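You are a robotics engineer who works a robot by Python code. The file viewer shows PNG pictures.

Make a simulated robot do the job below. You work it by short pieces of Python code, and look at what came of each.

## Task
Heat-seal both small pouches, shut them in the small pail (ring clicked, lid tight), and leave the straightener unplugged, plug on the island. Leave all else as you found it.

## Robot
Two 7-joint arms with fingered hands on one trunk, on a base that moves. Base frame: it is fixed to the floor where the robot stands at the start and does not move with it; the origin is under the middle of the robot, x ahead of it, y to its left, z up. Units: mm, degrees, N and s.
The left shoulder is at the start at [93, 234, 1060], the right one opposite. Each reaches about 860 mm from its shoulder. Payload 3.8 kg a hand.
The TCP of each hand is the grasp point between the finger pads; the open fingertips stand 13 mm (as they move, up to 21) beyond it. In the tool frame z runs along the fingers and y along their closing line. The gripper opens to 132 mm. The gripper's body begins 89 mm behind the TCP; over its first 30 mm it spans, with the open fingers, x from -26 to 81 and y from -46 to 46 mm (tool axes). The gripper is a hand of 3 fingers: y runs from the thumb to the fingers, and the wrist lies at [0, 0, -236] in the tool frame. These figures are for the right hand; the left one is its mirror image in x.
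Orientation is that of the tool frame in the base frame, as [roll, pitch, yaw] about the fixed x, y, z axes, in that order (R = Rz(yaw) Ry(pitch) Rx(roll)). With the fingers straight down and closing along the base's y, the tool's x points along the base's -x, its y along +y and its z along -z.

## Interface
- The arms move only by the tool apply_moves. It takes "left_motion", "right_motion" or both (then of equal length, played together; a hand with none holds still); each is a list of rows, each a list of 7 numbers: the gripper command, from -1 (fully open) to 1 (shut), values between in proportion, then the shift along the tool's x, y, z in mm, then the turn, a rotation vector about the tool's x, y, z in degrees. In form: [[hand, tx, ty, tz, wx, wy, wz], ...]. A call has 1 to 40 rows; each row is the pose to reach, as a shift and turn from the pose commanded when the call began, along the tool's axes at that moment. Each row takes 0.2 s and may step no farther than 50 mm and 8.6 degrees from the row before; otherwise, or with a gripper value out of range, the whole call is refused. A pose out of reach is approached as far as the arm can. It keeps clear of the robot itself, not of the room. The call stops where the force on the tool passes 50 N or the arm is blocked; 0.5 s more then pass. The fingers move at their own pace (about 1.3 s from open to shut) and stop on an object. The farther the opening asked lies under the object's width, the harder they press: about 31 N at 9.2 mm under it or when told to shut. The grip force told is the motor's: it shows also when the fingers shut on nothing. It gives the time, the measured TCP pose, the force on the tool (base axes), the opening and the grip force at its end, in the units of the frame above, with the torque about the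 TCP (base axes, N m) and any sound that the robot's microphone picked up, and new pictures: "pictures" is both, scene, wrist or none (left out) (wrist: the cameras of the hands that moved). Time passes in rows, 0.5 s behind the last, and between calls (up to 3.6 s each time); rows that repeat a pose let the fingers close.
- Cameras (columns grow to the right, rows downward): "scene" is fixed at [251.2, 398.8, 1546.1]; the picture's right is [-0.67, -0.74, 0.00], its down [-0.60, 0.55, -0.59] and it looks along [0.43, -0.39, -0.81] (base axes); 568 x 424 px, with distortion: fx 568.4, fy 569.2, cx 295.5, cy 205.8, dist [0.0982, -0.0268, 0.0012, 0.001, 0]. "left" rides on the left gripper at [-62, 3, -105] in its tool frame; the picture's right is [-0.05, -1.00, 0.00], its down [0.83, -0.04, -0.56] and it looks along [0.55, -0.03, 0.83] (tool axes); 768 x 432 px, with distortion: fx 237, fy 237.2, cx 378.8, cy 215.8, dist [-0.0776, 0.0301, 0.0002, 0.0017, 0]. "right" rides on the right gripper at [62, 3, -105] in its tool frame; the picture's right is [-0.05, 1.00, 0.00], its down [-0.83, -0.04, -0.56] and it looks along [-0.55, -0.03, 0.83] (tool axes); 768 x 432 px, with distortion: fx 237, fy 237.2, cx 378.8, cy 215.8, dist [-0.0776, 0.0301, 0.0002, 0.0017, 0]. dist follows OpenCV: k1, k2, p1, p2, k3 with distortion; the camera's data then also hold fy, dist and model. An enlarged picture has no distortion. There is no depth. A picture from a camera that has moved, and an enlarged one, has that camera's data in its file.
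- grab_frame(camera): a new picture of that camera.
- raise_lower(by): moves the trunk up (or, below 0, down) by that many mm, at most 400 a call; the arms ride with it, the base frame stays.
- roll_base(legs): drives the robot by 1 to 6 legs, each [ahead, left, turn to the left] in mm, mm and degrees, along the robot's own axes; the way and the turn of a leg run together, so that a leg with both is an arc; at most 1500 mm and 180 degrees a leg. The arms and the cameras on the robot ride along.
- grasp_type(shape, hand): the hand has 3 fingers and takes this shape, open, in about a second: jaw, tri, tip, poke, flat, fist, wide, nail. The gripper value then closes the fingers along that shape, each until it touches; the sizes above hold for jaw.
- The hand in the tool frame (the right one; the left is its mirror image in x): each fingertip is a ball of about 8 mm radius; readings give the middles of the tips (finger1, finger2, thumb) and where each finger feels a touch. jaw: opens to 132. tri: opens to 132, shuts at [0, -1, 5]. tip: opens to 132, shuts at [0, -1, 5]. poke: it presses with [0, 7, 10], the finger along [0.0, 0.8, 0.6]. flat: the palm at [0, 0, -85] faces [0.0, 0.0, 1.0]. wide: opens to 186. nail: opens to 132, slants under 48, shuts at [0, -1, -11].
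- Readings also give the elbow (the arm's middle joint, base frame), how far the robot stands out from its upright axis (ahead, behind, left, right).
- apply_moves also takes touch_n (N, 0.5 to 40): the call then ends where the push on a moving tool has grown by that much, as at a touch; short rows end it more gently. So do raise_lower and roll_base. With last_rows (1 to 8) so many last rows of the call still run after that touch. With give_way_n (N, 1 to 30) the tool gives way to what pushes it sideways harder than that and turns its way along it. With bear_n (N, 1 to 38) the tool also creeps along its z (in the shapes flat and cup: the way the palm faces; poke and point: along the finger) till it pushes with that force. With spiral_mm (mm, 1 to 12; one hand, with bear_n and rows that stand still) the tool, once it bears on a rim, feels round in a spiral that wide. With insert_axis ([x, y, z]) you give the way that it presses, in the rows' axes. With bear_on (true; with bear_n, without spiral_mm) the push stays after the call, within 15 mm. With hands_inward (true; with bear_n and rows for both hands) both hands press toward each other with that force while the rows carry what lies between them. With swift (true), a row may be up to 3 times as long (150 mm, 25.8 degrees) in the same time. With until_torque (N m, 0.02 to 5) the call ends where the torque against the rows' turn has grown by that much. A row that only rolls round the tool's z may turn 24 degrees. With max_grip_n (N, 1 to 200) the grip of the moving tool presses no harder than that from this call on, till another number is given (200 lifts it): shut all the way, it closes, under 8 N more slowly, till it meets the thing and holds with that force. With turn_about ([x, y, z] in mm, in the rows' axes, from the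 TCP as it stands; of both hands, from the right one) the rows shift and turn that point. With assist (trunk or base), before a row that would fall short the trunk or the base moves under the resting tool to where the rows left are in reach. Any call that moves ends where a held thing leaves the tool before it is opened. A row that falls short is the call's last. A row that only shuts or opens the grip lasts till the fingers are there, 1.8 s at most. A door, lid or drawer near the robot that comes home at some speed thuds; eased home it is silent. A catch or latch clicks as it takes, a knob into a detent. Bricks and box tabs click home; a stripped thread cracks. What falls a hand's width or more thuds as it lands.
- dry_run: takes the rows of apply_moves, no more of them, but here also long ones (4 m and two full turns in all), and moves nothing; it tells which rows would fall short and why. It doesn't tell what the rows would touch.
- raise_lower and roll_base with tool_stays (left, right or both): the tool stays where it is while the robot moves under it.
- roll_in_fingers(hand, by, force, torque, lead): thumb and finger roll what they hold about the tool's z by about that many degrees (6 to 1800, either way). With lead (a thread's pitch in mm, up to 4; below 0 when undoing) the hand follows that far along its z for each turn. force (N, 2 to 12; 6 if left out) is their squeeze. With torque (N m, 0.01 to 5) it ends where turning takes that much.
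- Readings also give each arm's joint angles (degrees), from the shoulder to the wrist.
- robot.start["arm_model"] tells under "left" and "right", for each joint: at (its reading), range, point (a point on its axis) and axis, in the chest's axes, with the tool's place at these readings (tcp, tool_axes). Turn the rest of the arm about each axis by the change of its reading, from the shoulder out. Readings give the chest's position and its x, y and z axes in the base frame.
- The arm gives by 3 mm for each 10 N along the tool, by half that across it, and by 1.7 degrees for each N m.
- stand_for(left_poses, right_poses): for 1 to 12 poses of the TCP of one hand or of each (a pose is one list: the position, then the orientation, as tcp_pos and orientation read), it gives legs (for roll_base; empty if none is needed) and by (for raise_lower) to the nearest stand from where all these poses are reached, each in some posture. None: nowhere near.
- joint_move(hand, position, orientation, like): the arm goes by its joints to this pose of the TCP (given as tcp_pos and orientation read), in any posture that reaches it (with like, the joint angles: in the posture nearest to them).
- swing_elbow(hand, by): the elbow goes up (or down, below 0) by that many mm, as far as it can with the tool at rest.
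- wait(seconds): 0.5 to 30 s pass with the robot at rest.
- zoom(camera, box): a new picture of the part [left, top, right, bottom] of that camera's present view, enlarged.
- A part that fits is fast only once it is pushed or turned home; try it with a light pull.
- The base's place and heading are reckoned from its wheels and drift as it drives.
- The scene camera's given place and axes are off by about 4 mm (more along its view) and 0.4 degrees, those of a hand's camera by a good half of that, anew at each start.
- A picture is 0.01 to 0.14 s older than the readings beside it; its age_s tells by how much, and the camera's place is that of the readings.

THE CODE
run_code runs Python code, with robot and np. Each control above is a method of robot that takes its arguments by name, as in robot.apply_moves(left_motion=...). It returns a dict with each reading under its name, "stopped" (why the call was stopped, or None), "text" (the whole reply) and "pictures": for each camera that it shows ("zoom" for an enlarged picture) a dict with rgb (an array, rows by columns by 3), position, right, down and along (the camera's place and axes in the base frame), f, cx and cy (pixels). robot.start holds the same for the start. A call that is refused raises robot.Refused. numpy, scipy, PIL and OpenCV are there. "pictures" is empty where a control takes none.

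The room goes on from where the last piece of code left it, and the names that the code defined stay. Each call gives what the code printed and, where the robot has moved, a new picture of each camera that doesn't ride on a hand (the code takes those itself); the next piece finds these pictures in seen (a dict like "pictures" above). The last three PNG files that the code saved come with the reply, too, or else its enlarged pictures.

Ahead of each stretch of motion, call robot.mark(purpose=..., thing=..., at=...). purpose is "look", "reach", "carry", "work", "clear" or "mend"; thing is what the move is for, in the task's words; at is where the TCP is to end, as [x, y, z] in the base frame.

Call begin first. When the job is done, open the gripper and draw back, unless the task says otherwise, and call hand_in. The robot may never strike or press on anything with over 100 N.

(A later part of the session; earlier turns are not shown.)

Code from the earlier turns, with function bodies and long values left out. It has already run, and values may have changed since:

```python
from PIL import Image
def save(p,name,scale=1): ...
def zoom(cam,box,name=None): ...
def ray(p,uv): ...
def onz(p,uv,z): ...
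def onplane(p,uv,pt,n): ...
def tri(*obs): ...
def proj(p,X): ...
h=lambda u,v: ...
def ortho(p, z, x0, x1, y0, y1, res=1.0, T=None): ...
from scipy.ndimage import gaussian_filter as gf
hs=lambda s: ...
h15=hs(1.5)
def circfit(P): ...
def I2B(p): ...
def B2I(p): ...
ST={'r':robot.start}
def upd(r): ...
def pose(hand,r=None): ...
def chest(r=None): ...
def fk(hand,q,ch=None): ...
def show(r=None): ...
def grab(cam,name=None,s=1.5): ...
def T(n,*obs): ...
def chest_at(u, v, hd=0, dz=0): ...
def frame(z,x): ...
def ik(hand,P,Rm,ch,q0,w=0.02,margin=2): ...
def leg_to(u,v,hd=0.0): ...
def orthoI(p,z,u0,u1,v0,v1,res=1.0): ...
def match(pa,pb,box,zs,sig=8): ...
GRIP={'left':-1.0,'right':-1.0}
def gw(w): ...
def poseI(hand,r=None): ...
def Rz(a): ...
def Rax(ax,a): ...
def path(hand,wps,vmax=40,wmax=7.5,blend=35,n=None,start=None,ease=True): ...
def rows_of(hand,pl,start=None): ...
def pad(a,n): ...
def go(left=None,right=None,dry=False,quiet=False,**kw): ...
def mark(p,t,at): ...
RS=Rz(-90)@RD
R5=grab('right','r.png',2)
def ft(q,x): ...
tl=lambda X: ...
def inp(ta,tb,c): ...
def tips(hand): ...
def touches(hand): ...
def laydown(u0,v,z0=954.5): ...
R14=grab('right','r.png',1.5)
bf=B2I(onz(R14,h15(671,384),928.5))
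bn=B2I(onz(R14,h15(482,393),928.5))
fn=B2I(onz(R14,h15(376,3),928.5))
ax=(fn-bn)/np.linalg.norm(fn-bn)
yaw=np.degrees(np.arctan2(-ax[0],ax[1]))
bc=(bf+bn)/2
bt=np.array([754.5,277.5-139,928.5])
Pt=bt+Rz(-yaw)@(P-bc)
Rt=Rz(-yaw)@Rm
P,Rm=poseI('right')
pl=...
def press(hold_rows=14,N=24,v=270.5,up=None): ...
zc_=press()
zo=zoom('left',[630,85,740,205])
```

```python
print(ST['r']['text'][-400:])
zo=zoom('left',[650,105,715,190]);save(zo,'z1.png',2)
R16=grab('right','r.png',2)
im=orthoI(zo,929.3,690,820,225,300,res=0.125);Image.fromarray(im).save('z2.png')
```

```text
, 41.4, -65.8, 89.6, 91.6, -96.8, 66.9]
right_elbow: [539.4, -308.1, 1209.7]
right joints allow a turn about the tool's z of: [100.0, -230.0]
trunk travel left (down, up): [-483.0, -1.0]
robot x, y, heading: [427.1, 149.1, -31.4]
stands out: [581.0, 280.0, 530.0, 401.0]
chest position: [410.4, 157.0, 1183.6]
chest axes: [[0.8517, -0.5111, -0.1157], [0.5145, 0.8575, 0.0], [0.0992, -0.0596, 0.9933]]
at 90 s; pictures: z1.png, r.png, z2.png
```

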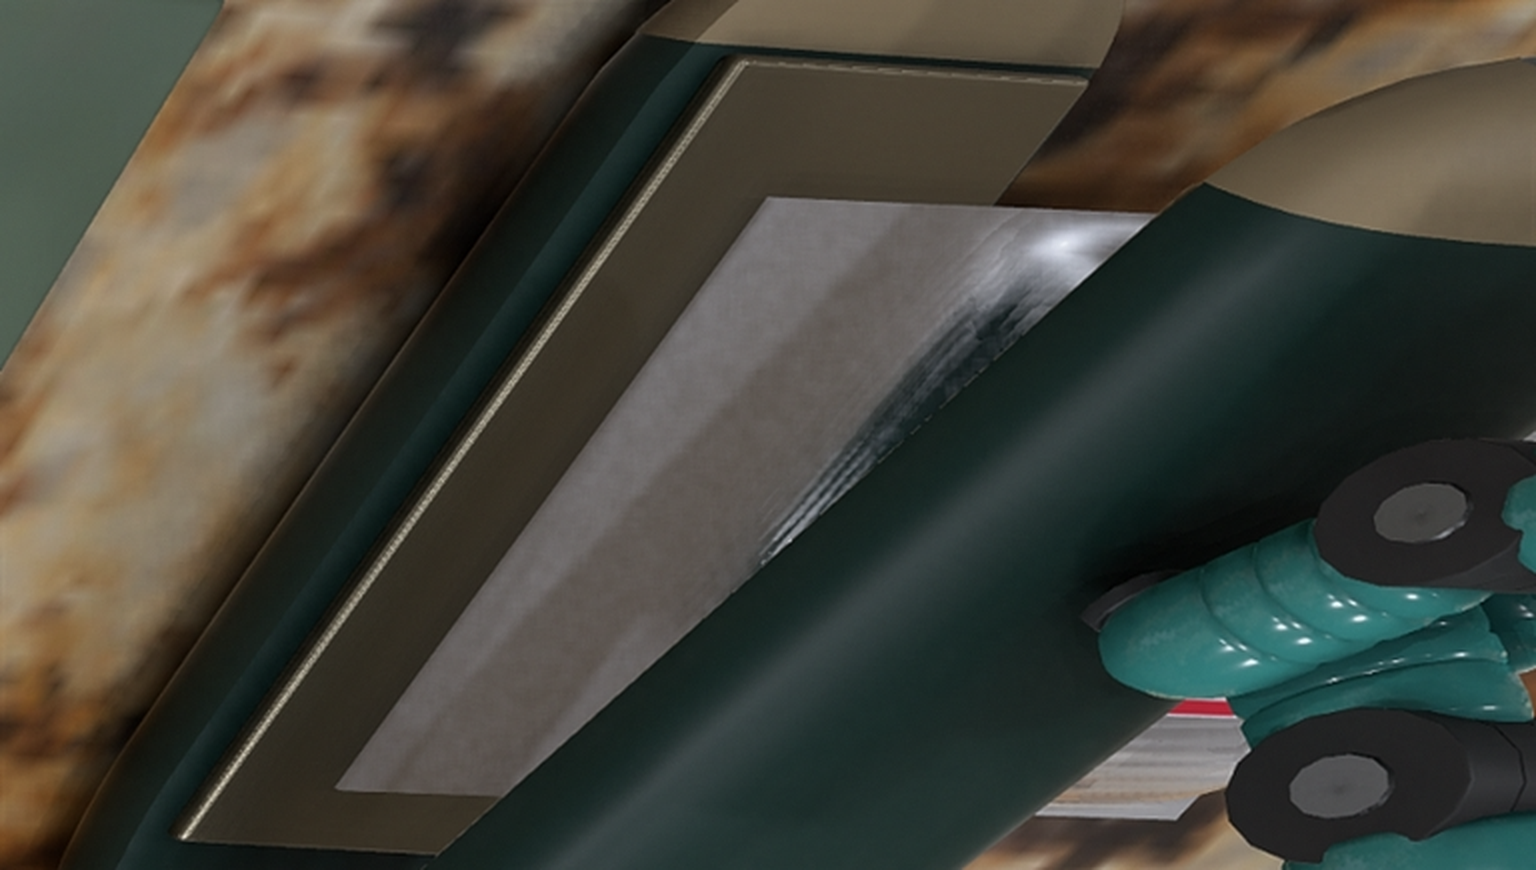

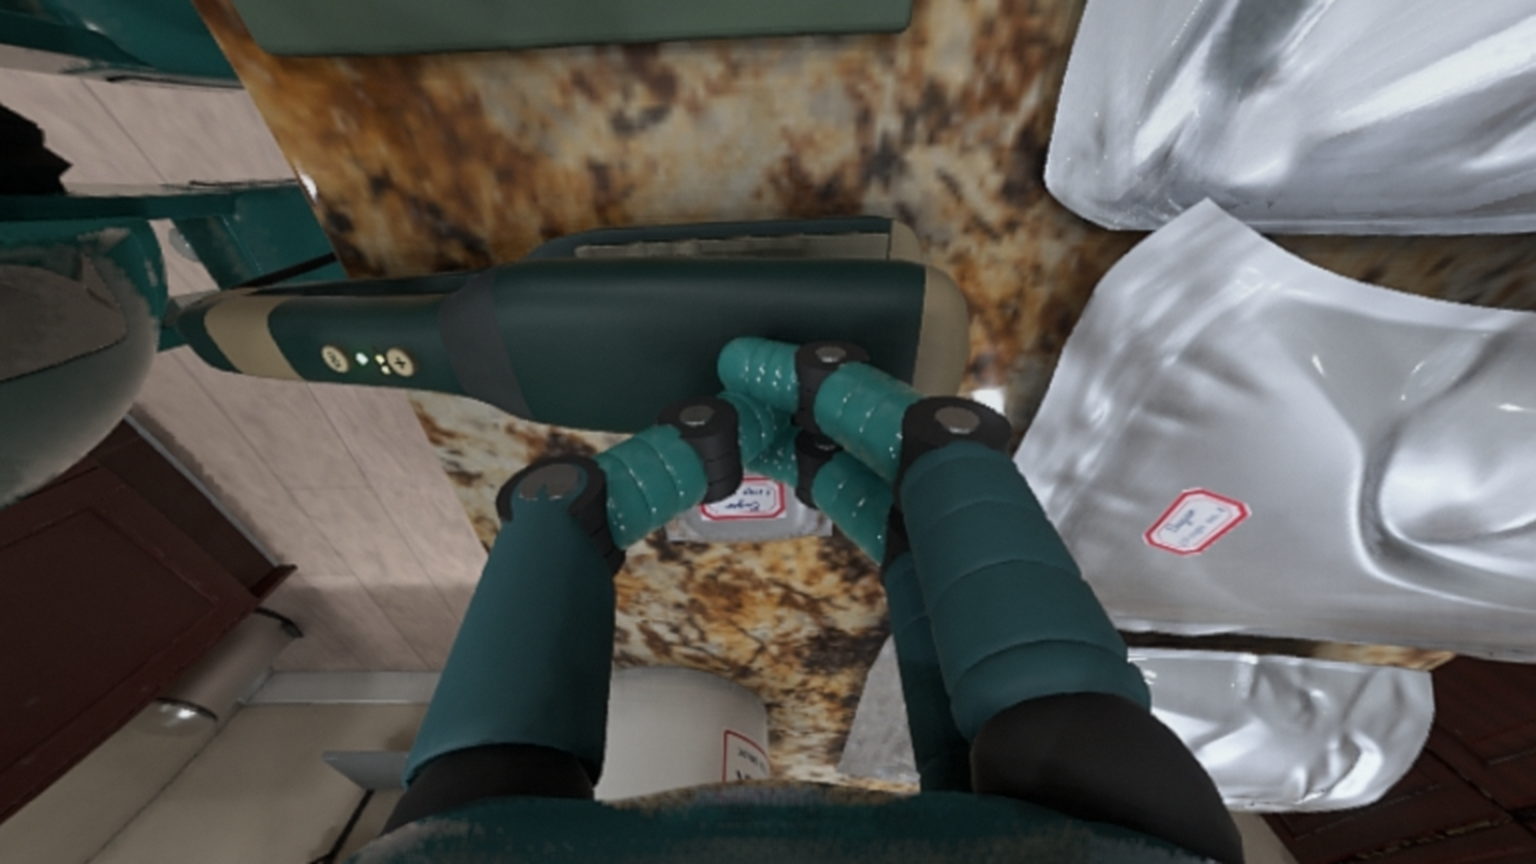

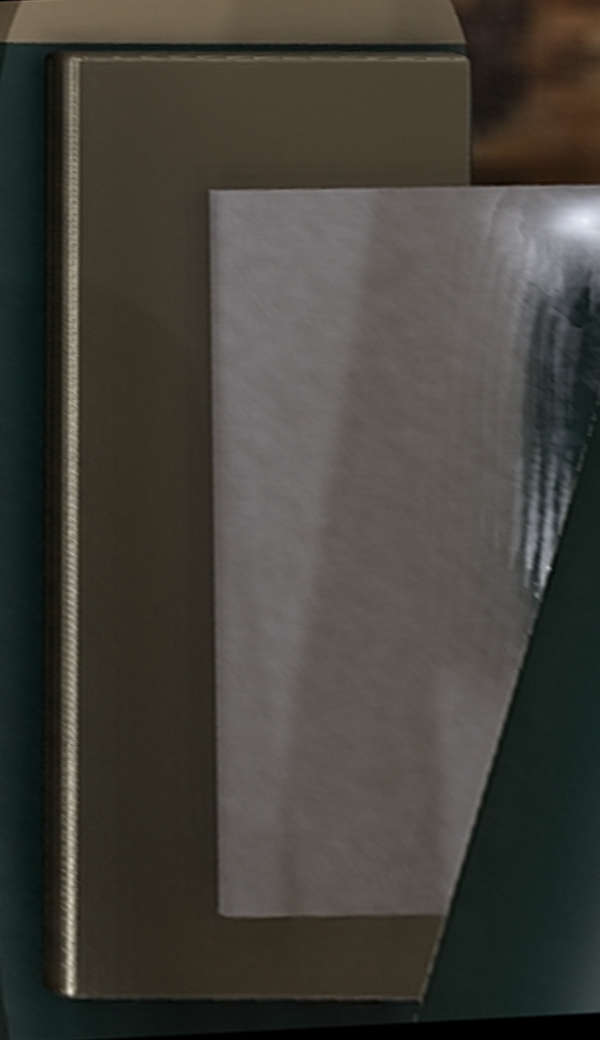

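```python
mark('work','straightener',(770,270,962))
def press(hold_rows,N=24,v=270.5,zup=1014):
    pl=path('right',[((768,v,985),RS,None),((770.5,v,966),RS,None)],vmax=10,blend=5)
    r=go(right=pl,quiet=True);print(r['time_s'],r['stopped'],poseI('right')[0],B2I(r['right_contact_force']),r['right_width'],r['right_finger_force'])
    P,Rm=poseI('right')
    r=go(right=[(P,Rm,1.0)]*hold_rows,bear_n=N,quiet=True);print(r['time_s'],r['stopped'],poseI('right')[0],B2I(r['right_contact_force']),r['right_width'],r['right_finger_force'],touches('right'))
    zc_=zoom('left',[610,80,768,230])
    pl=path('right',[((767,v,995),RS,None),((763,v,zup+12),RS,None)],vmax=16,blend=5)
    r=go(right=pl)
    return zc_
zc_=press(28)
save(zc_,'z2.png',1.5)
zo=zoom('left',[650,105,715,190]);save(zo,'z1.png',2)
```

```text
92.0 None [770.  270.7 965.4] [-1.3  0.6  1.7] 0.0 30.3
97.8 None [771.4 269.7 960.7] [-1.1 -2.4 24.9] 0.0 30.3 [None, None, [771.4, 270.3, 956.9]]
t 99.3 stopped: None
left I [ 782.2  704.4 1166.1] x [-1.0, -0.0, -0.01] y [-0.0, 1.0, -0.0] z [0.01, 0.0, -1.0] F [ 0.1 -0.  -1. ] T [-0.01, 0.01, 0.01] w 132.2 g 0.0 q [92.4, 70.2, -52.3, 76.0, -84.4, 115.2, -60.8] elb [ 531.6  808.3 1274.7]
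right I [ 764.1  271.4 1015.1] x [-0.0, 1.0, 0.0] y [1.0, 0.0, -0.01] z [-0.01, 0.0, -1.0] F [ 0.  -0.6  0. ] T [0.01, -0.02, 0.0] w 0.0 g 29.7 q [90.4, 41.4, -64.0, 89.5, 91.5, -97.8, 66.8] elb [ 621.8    8.5 1206.4]
base [289. 348.] -0.3 trunk [-483.0, -1.0]
   right joints allow a turn about the tool's z of : [100.0, -230.0]
at 99 s; pictures: scene, z2.png, z1.png
```

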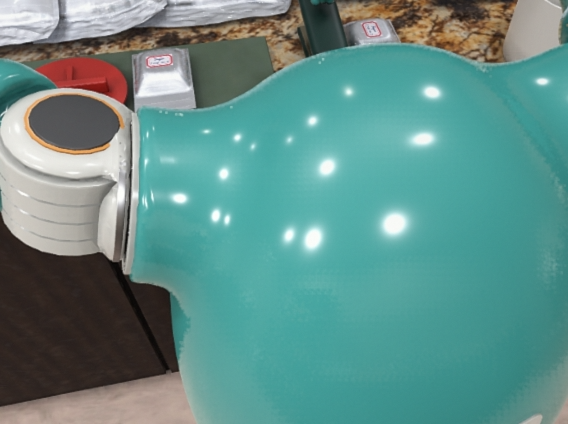

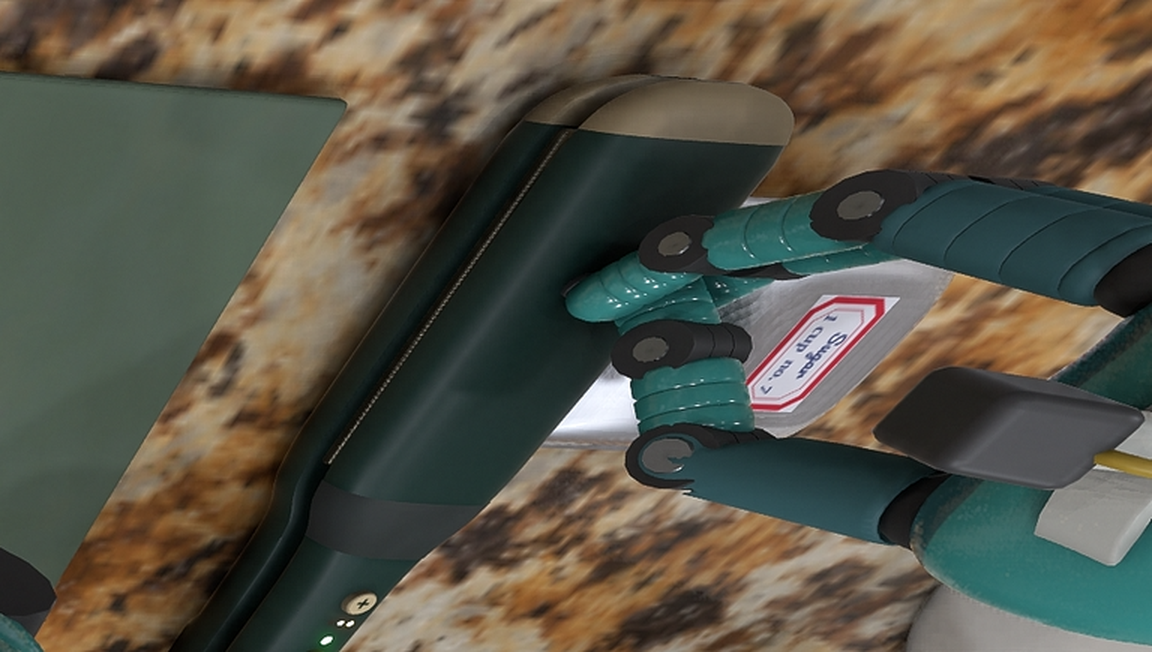

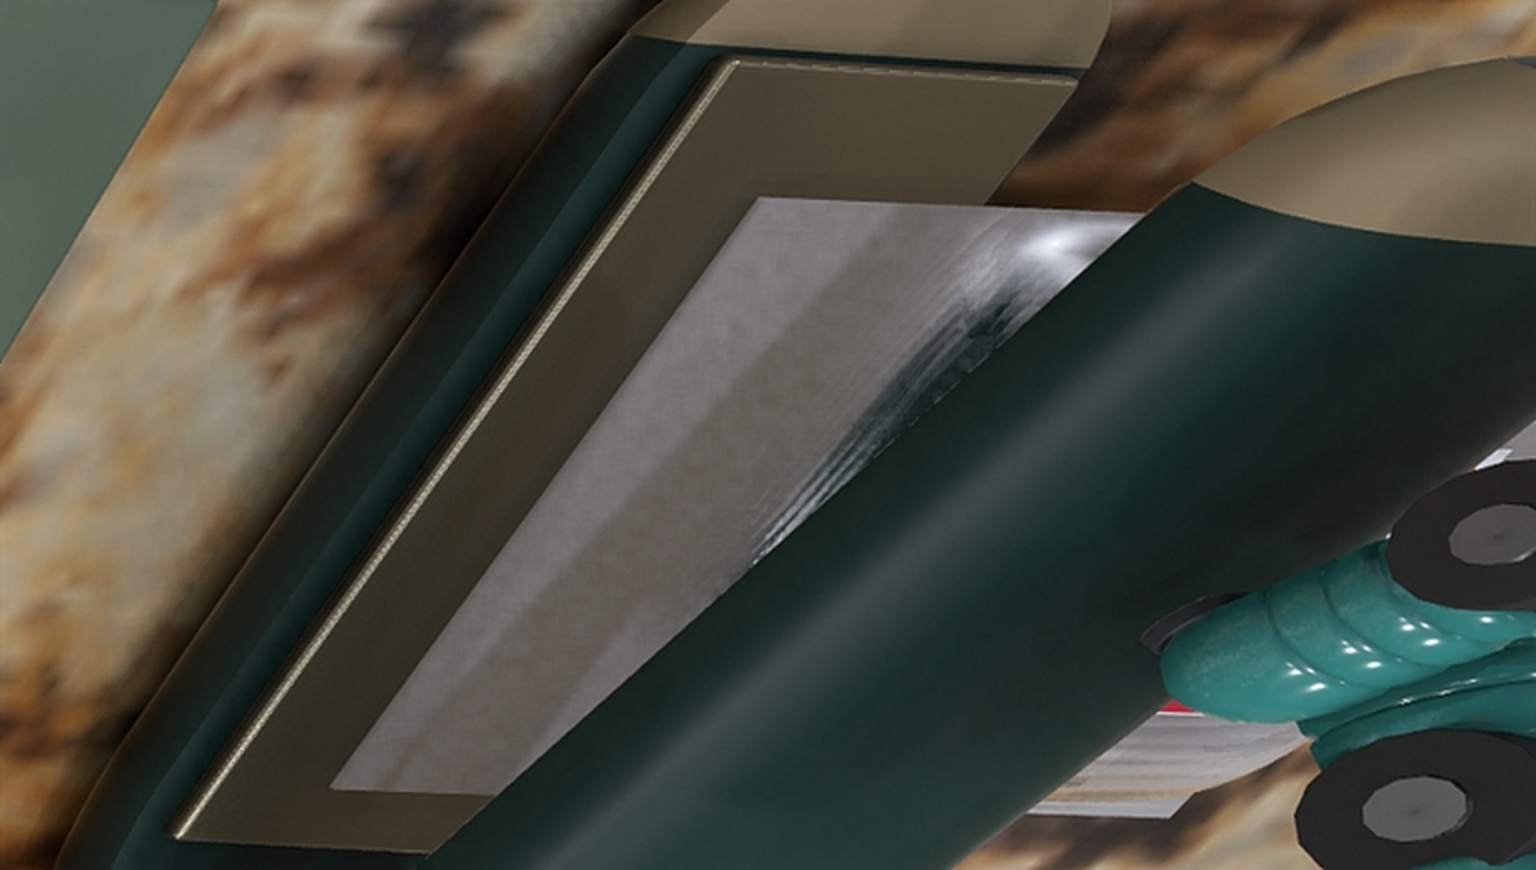

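```python
acc=[]
for i in range(6):
    z_=zoom('left',[655,112,705,185]);acc.append(orthoI(z_,929.3,700,802,238,282,res=0.1).astype(float))
a=np.mean(acc,0).mean(2);m=a[60:950,60:380];lo,hi=np.percentile(m,[1,99])
b=np.clip((a-lo)/(hi-lo),0,1)*255
c=np.clip((gf(a,2)-gf(a,20))*25+128,0,255)
Image.fromarray(np.hstack([b,c]).astype(np.uint8)).save('z1.png')
z_=zoom('right',[140,150,230,205]);save(z_,'z2.png',1.5)
z_=zoom('right',[300,320,440,410]);save(z_,'z3.png',1.5)
```

```text
at 99 s; pictures: z1.png, z2.png, z3.png
```

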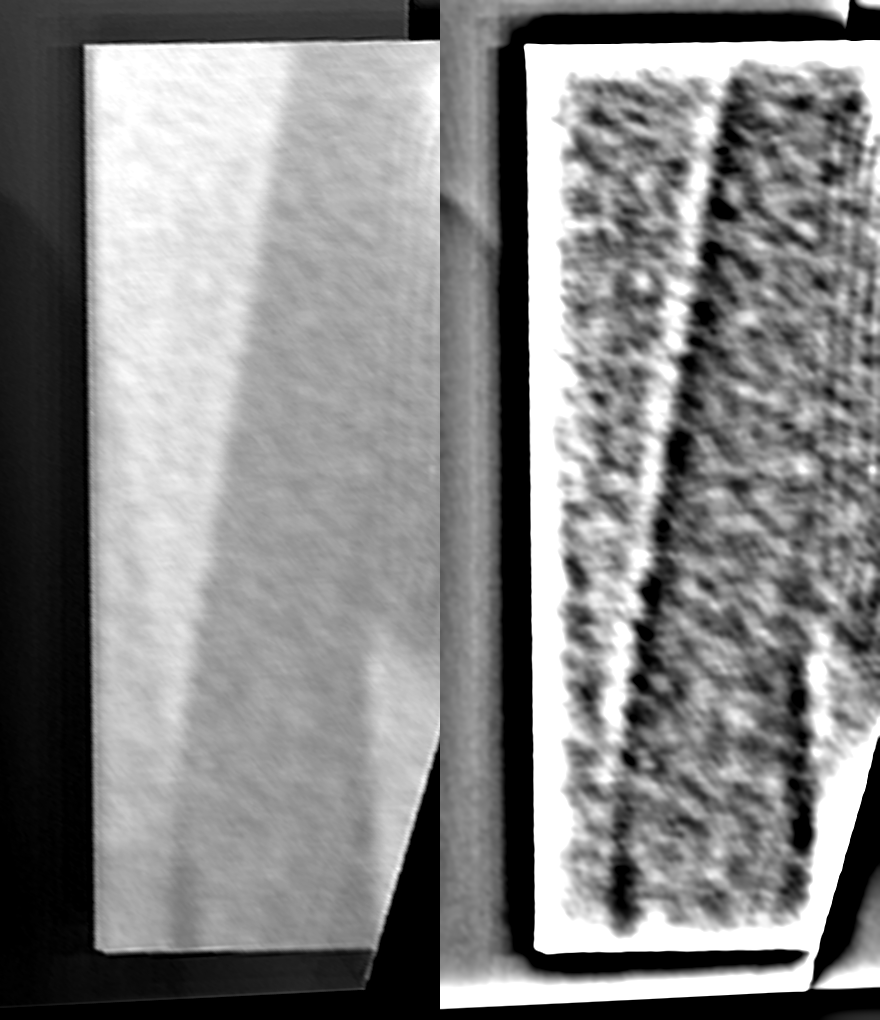

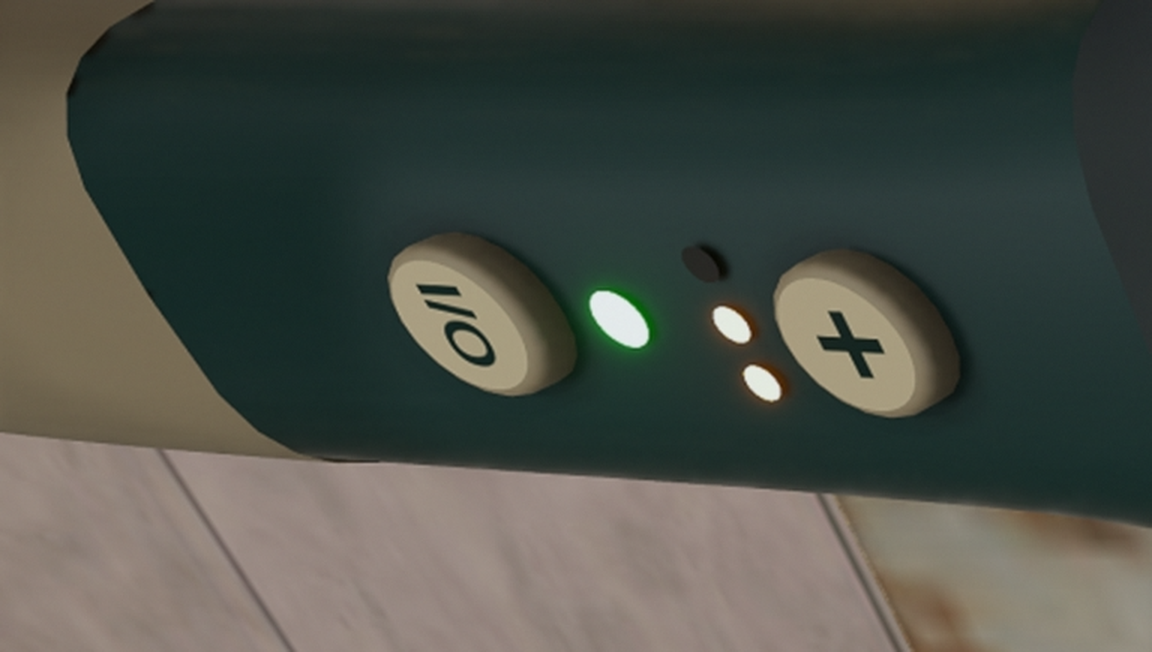

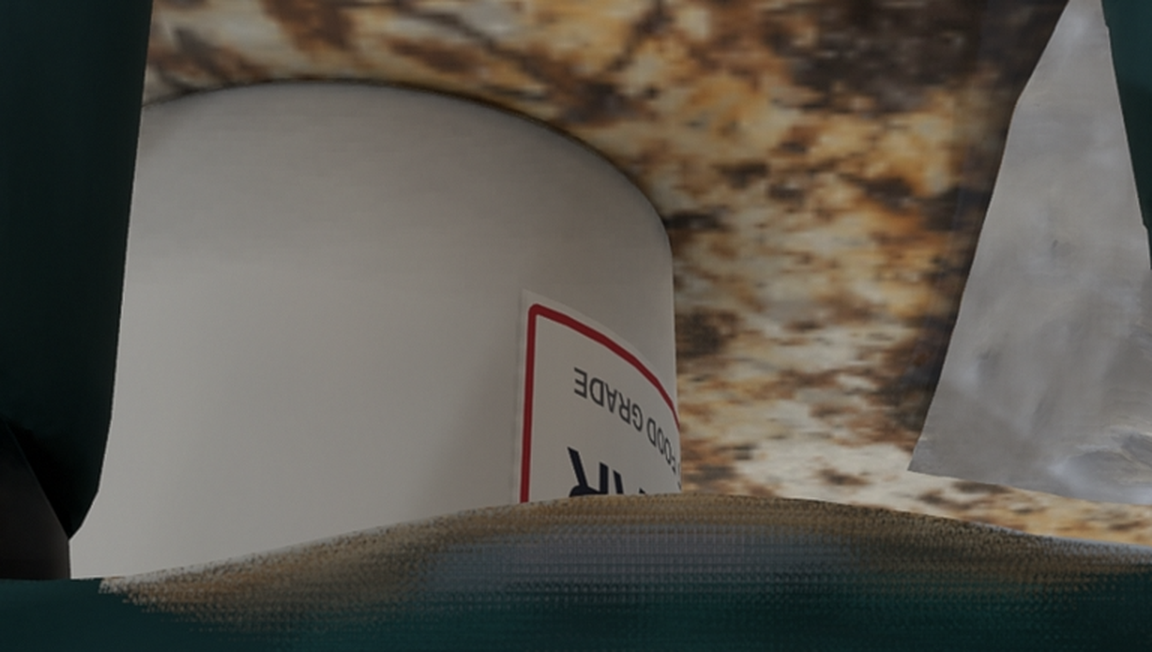

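```python
z_=zoom('right',[140,150,230,205]);save(z_,'z2.png',1.5)
zo=zoom('left',[630,190,690,250]);save(zo,'z1.png',1.5)
```

```text
at 99 s; pictures: z2.png, z1.png
```

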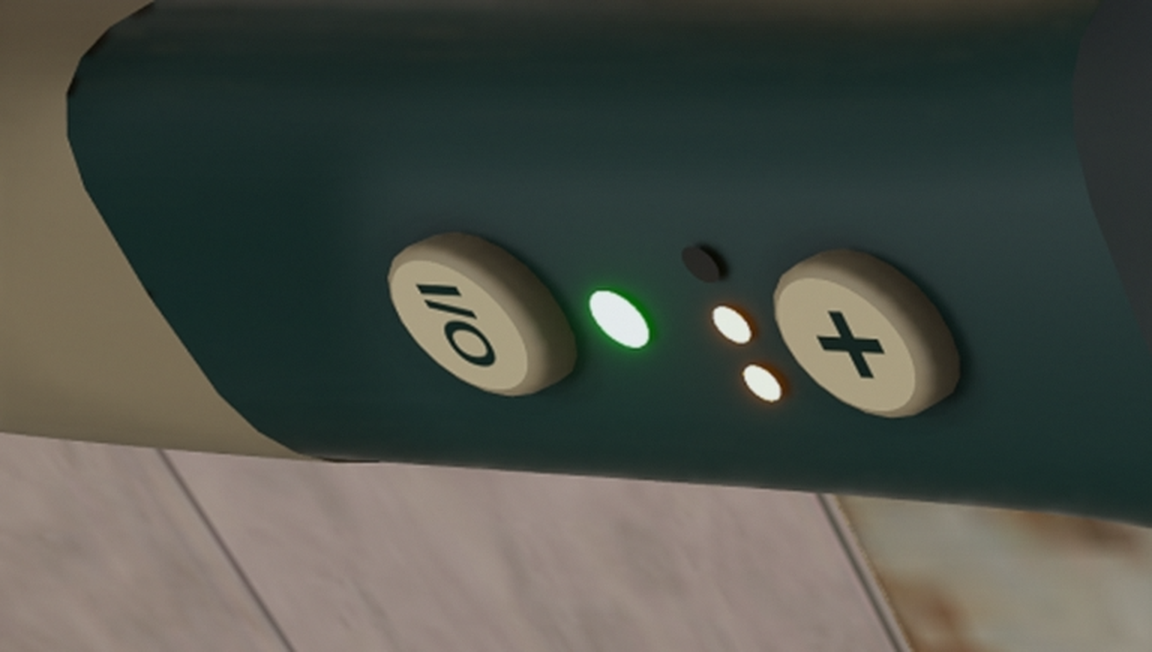

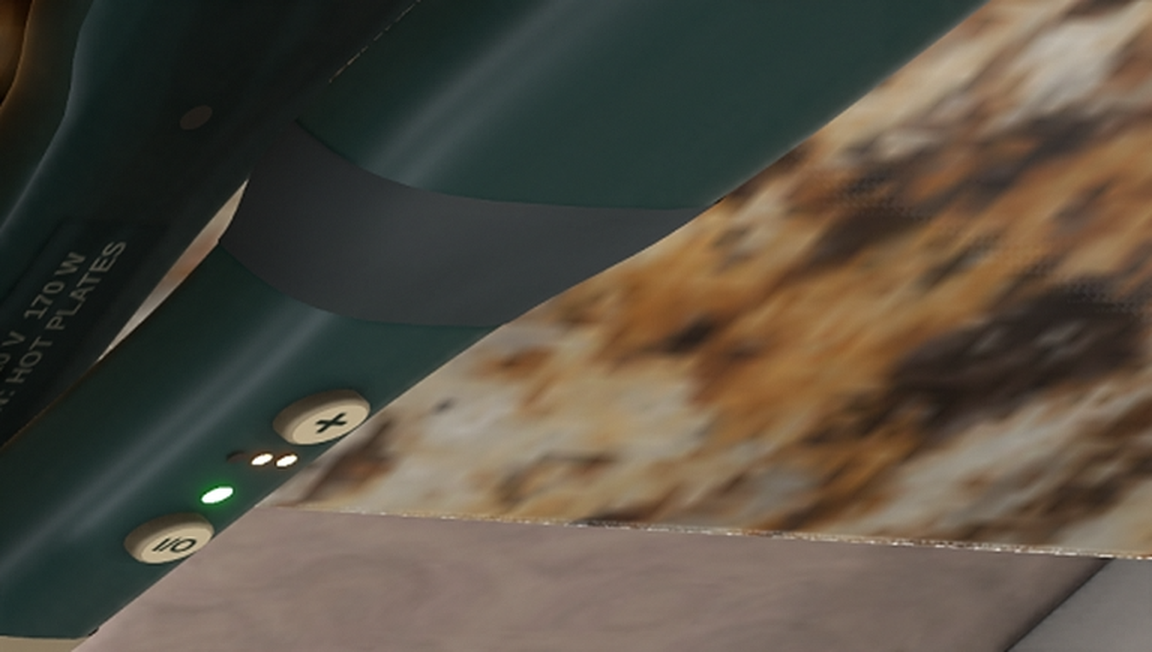

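```python
bp=T('plus',(z_,h15(851,343)),(zo,h15(331,422)));T('io',(z_,h15(457,326)),(zo,h15(175,544)))
Rb=Rz(38)@RS
tipT=np.array([0,-58.5,3.8])
Pb=bp-Rb@tipT+[0,0,8.3]
print(Pb)
mark('reach','straightener plus key',Pb)
P,Rm=poseI('right')
pl=path('right',[(P+[-10,8,10],Rz(8)@RS,gw(30)),(Pb+[5,0,42],Rz(34)@RS,gw(100)),(Pb+[0,0,10],Rb,gw(100))],vmax=18,wmax=7,blend=20)
r=go(right=pl);print(tips('right'),bp)
z_=zoom('right',[220,150,340,260]);save(z_,'z2.png',1.5)
zo=zoom('left',[630,190,690,250]);save(zo,'z1.png',1.5)
```

```text
plus [646.  275.8 977.9] [1.2 1.2]
io [617.8 275.8 972.3] [1.2 1.2]
[692.1 311.8 990. ]
t 102.3 stopped: None
left I [ 783.1  703.5 1165.2] x [-1.0, -0.0, -0.0] y [-0.0, 1.0, -0.0] z [0.0, 0.0, -1.0] F [-0.3 -0.2  0.4] T [-0.03, 0.01, 0.01] w 132.2 g 0.0 q [92.3, 70.1, -52.4, 75.9, -84.5, 115.1, -60.9] elb [ 531.6  808.3 1274.7]
right I [ 691.1  310.  1000. ] x [-0.61, 0.79, 0.0] y [0.79, 0.61, -0.0] z [-0.0, 0.0, -1.0] F [-0.7  0.9 -0.1] T [-0.02, -0.01, 0.01] w 98.4 g 0.0 q [89.3, 39.1, -64.5, 103.4, 91.5, -96.8, 44.8] elb [ 623.3   23.7 1200.4]
base [289. 348.] -0.3 trunk [-483.0, -1.0]
   right joints allow a turn about the tool's z of : [130.0, -210.0]
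[[730.2 353.8 994.8]
 [744.1 336.3 994.7]
 [644.6 274.1 995.3]] [646.  275.8 977.9]
at 102 s; pictures: scene, z2.png, z1.png
```

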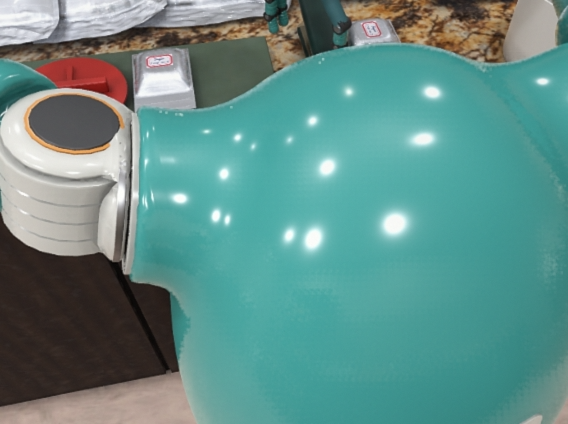

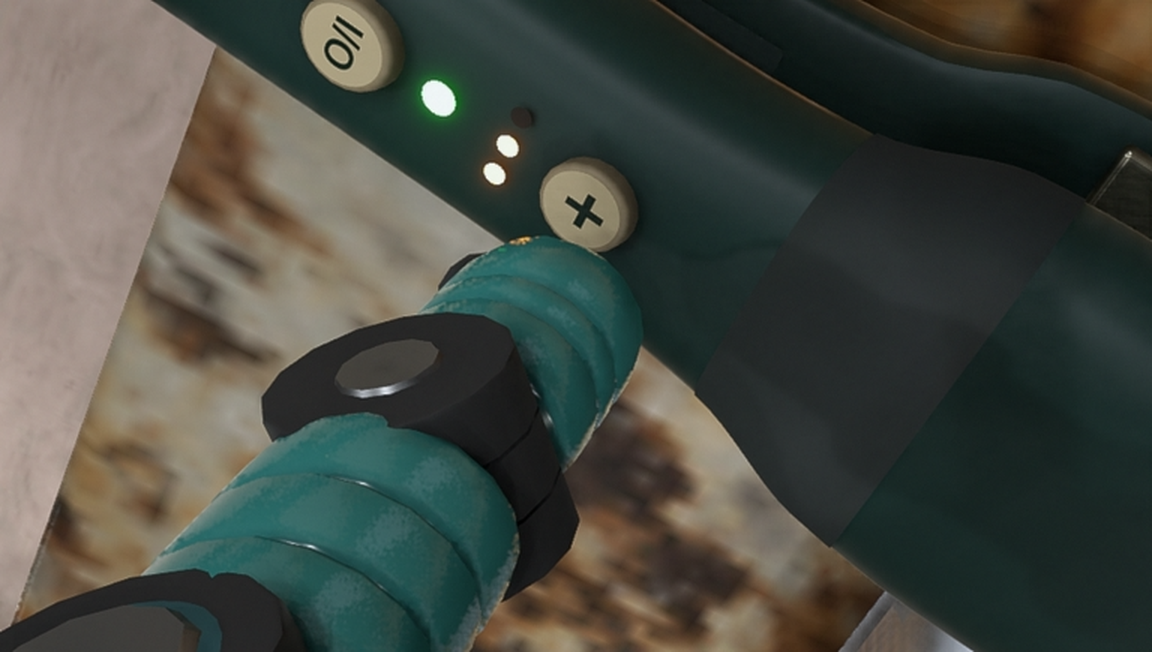

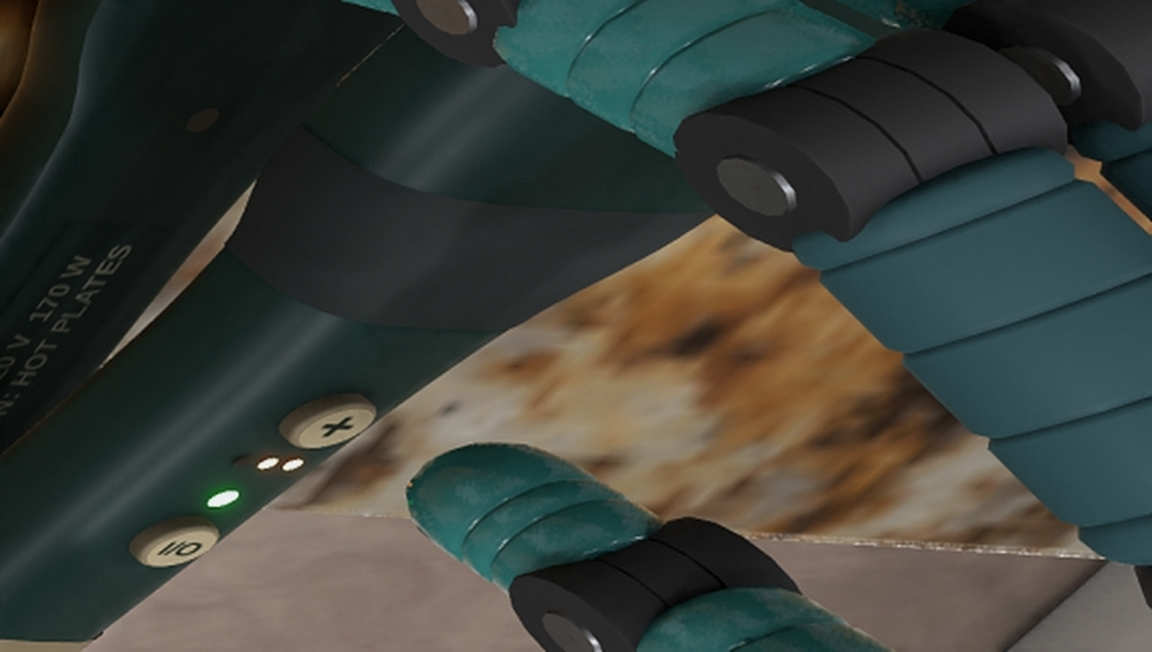

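```python
bp=T('plus',(z_,h15(585,211)),(zo,h15(338,425)));T('plus R only',(z_,h15(585,211)),(R16,h(399,362)));T('plus R5',(z_,h15(585,211)),(R5,h(216,111)))
for z in (968,971,974): print(B2I(onz(z_,h15(585,211),z)))
print(proj(z_,I2B(tips('right')[2]))*1.5, proj(zo,I2B(tips('right')[2]))*1.5)
```

```text
plus [642.6 270.8 970.7] [1.3 1.3]
plus R only [642.  274.1 973.6] [0.3 0.3]
plus R5 [641.5 272.4 971.5] [0.2 0.2]
[641.3 270.  968. ]
[641.6 272.  971. ]
[642. 274. 974.]
[[531.8 323.8]] [[474.8 519.8]]
at 102 s; pictures: none, as the robot has not moved
```

```python
P,Rm=poseI('right');d=np.array([641.5,272,0])-tips('right')[2]*[1,1,0]
mark('work','straightener plus key',P+d+[0,0,-18])
g=GRIP['right']
pl=[(P+d*min(1,(i+1)/3)+[0,0,-z],Rm,g) for i,z in enumerate([4,8,12,15,17.5,20,22,24])]
pl+=[(P+d+[0,0,-14],Rm,g),(P+d+[0,0,0],Rm,g)]
r=go(right=pl,touch_n=5,last_rows=2);print(r['text'][-500:])
z_=zoom('right',[220,130,340,240]);save(z_,'z2.png',1.5)
```

```text
t 105.4 stopped: None
left I [ 783.1  703.6 1165.1] x [-1.0, -0.0, -0.0] y [-0.0, 1.0, -0.0] z [0.0, 0.0, -1.0] F [-0.1  0.8  0. ] T [-0.01, -0.01, 0.03] w 132.2 g 0.1 q [92.3, 70.1, -52.5, 75.9, -84.5, 115.1, -60.9] elb [ 531.6  808.3 1274.7]
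right I [ 687.   308.8 1000.1] x [-0.61, 0.79, 0.0] y [0.79, 0.61, -0.0] z [-0.0, 0.0, -1.0] F [ 0.2  0.1 -0.1] T [-0.01, -0.01, 0.0] w 99.6 g 0.1 q [89.1, 39.3, -64.1, 104.3, 91.5, -97.1, 45.3] elb [ 624.2   18.7 1200.9]
base [289. 348.] -0.3 trunk [-483.0, -1.0]
   right joints allow a turn about the tool's z of : [130.0, -210.0]
   heard : click
s: [[10.6, 57.8, 5.0], [-11.8, 58.0, 5.1], [0.1, -59.4, 4.0]]
right_joint angles: [89.1, 39.3, -64.1, 104.3, 91.5, -97.1, 45.3]
right_elbow: [544.4, -305.9, 1200.9]
right joints allow a turn about the tool's z of: [130.0, -210.0]
trunk travel left (down, up): [-483.0, -1.0]
robot x, y, heading: [427.1, 149.1, -31.4]
stands out: [581.0, 280.0, 529.0, 386.0]
chest position: [409.5, 157.2, 1183.7]
chest axes: [[0.8518, -0.5111, -0.1147], [0.5145, 0.8575, 0.0], [0.0983, -0.059, 0.9934]]
heard: click
at 105 s; pictures: scene, z2.png
```

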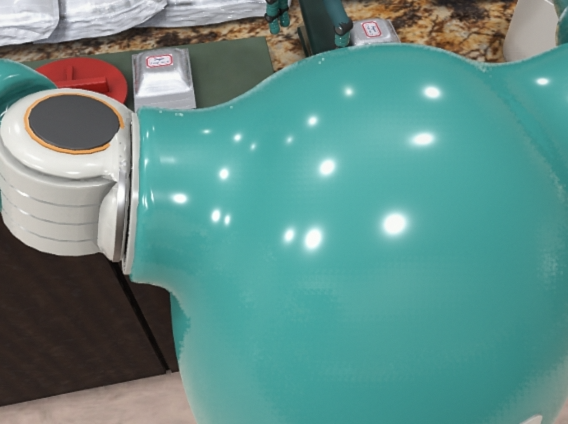

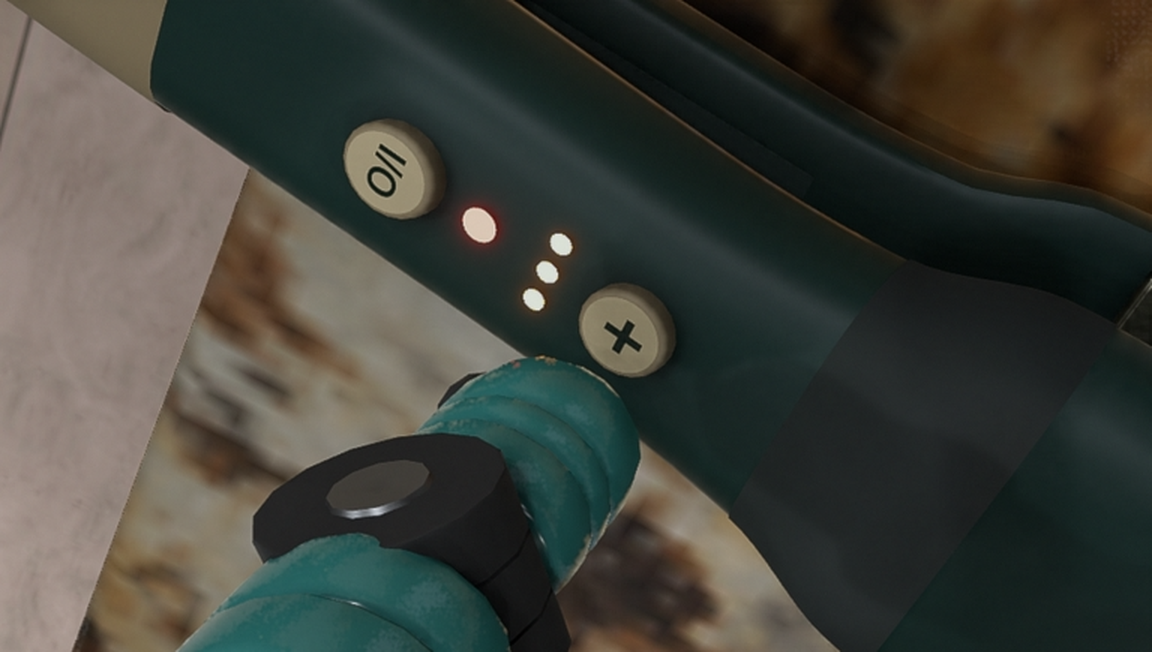

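```python
r=upd(robot.wait(seconds=10)); show()
z=zoom('right',[220,130,340,240])
```

```text
t 115.4 stopped: None
left I [ 783.1  703.5 1164.9] x [-1.0, -0.0, -0.0] y [-0.0, 1.0, -0.0] z [0.0, 0.0, -1.0] F [ 0.5 -0.6 -0.1] T [-0.02, 0.02, 0.06] w 132.2 g 0.1 q [92.2, 70.1, -52.5, 75.9, -84.5, 115.1, -60.9] elb [ 531.6  808.3 1274.7]
right I [688.  309.2 998.5] x [-0.61, 0.79, 0.0] y [0.79, 0.61, -0.0] z [-0.0, 0.0, -1.0] F [ 0.4 -0.1  0.7] T [-0.02, -0.01, -0.04] w 99.6 g 0.0 q [89.0, 39.3, -64.1, 104.3, 91.5, -97.0, 45.3] elb [ 624.2   18.7 1200.9]
base [289. 348.] -0.3 trunk [-483.0, -1.0]
   left_mean force : [0.11, 0.05, 0.0]
   right_mean force : [-0.01, -0.01, 0.03]
at 115 s; pictures: scene, 196_zoom.png
```

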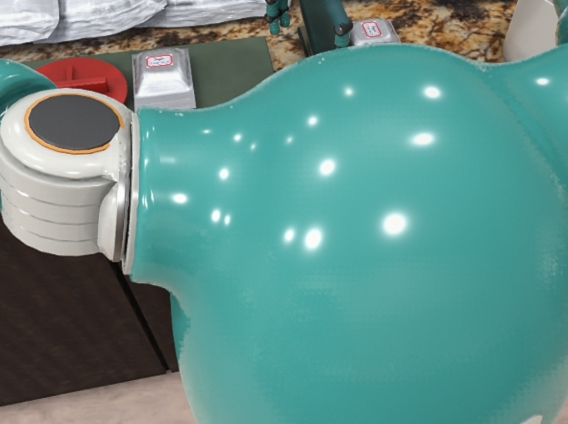

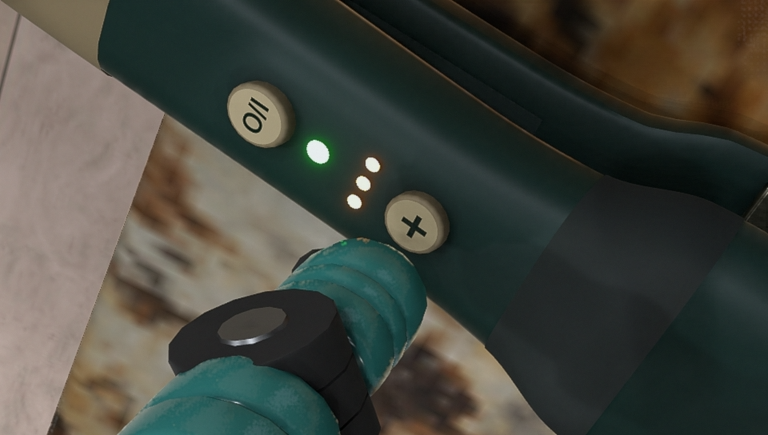

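```python
z0=zoom('left',[650,105,715,190],'before.png')
mark('work','straightener, to heat-seal the first small pouch',[770.5,270.5,963])
pl=path('right',[((715,295,1030),Rz(22)@RS,gw(55)),((755,273,1028),Rz(3)@RS,gw(5)),((763,270.5,1014),RS,1.0)],vmax=22,blend=20)
r=go(right=pl,quiet=True);print(len(pl),r['stopped'],poseI('right')[0],r['right_width'])
zc=press(12)
z1=zoom('left',[650,105,715,190],'after.png')
save(zc,'closed.png')
```

```text
7 None [ 764.1  270.5 1015.9] 35.8
119.1 None [769.2 271.7 965.9] [ 0.5 -0.1  2.3] 0.2 30.1
121.7 None [770.8 270.3 960.1] [ 0.6 -1.3 23.7] 0.2 30.1 []
t 124.1 stopped: None
left I [ 782.9  703.3 1165.2] x [-1.0, -0.0, -0.0] y [-0.0, 1.0, -0.0] z [0.0, 0.0, -1.0] F [-0.7 -0.2 -1. ] T [-0.01, 0.02, -0.03] w 132.2 g 0.0 q [92.3, 70.1, -52.4, 75.9, -84.5, 115.1, -60.8] elb [ 534.   806.7 1269.7]
right I [ 760.9  272.  1015.9] x [-0.0, 1.0, 0.0] y [1.0, 0.0, -0.01] z [-0.01, -0.0, -1.0] F [ 0.8 -0.1  0.4] T [-0.0, -0.01, 0.04] w 0.2 g 29.8 q [89.9, 41.2, -63.5, 89.8, 91.2, -98.4, 66.9] elb [ 621.7   11.3 1211.4]
base [289. 348.] -0.3 trunk [-483.0, -1.0]
   right joints allow a turn about the tool's z of : [100.0, -230.0]
at 124 s; pictures: scene, before.png, after.png, closed.png
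```

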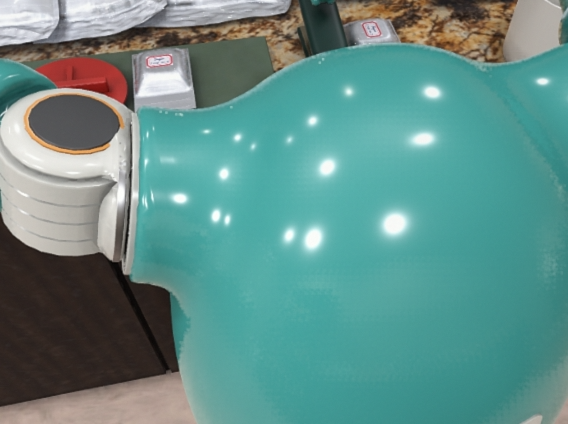

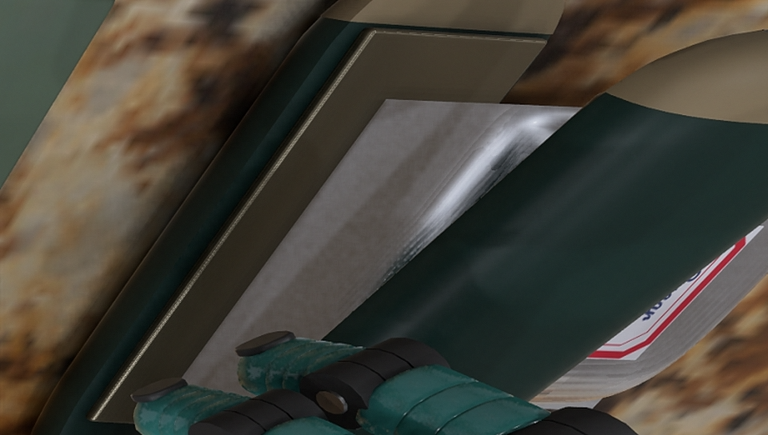

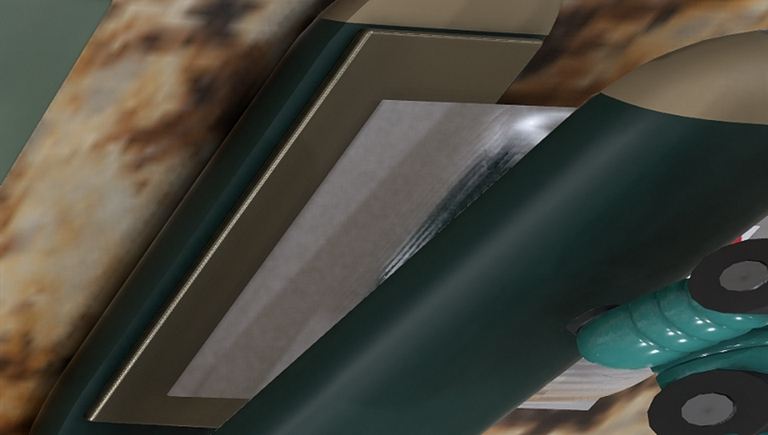

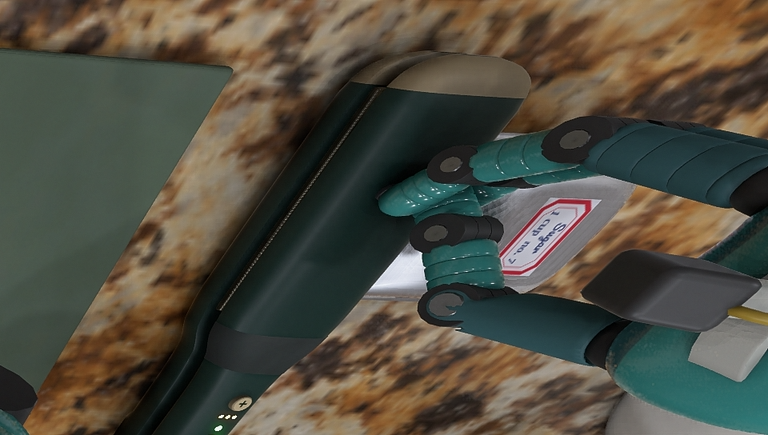

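```python
import os,glob
fs=sorted(glob.glob('*.png'),key=os.path.getmtime);print(os.getcwd(),len(fs),fs[-60:])
pr=grab('right','r.png',1.5)
for nm,P in dict(a=(708,277,930),b=(798,277,930),c=(708,240,930),d=(798,240,930)).items(): print(nm,proj(pr,I2B(P)))
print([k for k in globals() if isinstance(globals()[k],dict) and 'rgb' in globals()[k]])
```

```text
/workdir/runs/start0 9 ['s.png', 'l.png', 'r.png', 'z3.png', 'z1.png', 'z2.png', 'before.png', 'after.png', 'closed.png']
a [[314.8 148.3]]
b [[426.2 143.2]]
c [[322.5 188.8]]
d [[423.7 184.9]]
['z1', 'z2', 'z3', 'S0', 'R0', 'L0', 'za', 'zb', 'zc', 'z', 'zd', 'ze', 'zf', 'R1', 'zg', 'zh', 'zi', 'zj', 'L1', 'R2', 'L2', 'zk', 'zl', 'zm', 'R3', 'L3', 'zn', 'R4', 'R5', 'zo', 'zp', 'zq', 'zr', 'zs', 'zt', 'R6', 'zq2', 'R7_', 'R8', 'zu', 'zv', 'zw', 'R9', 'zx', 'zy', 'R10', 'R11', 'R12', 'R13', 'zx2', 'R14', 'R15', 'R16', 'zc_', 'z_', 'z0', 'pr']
at 124 s; pictures: r.png
```

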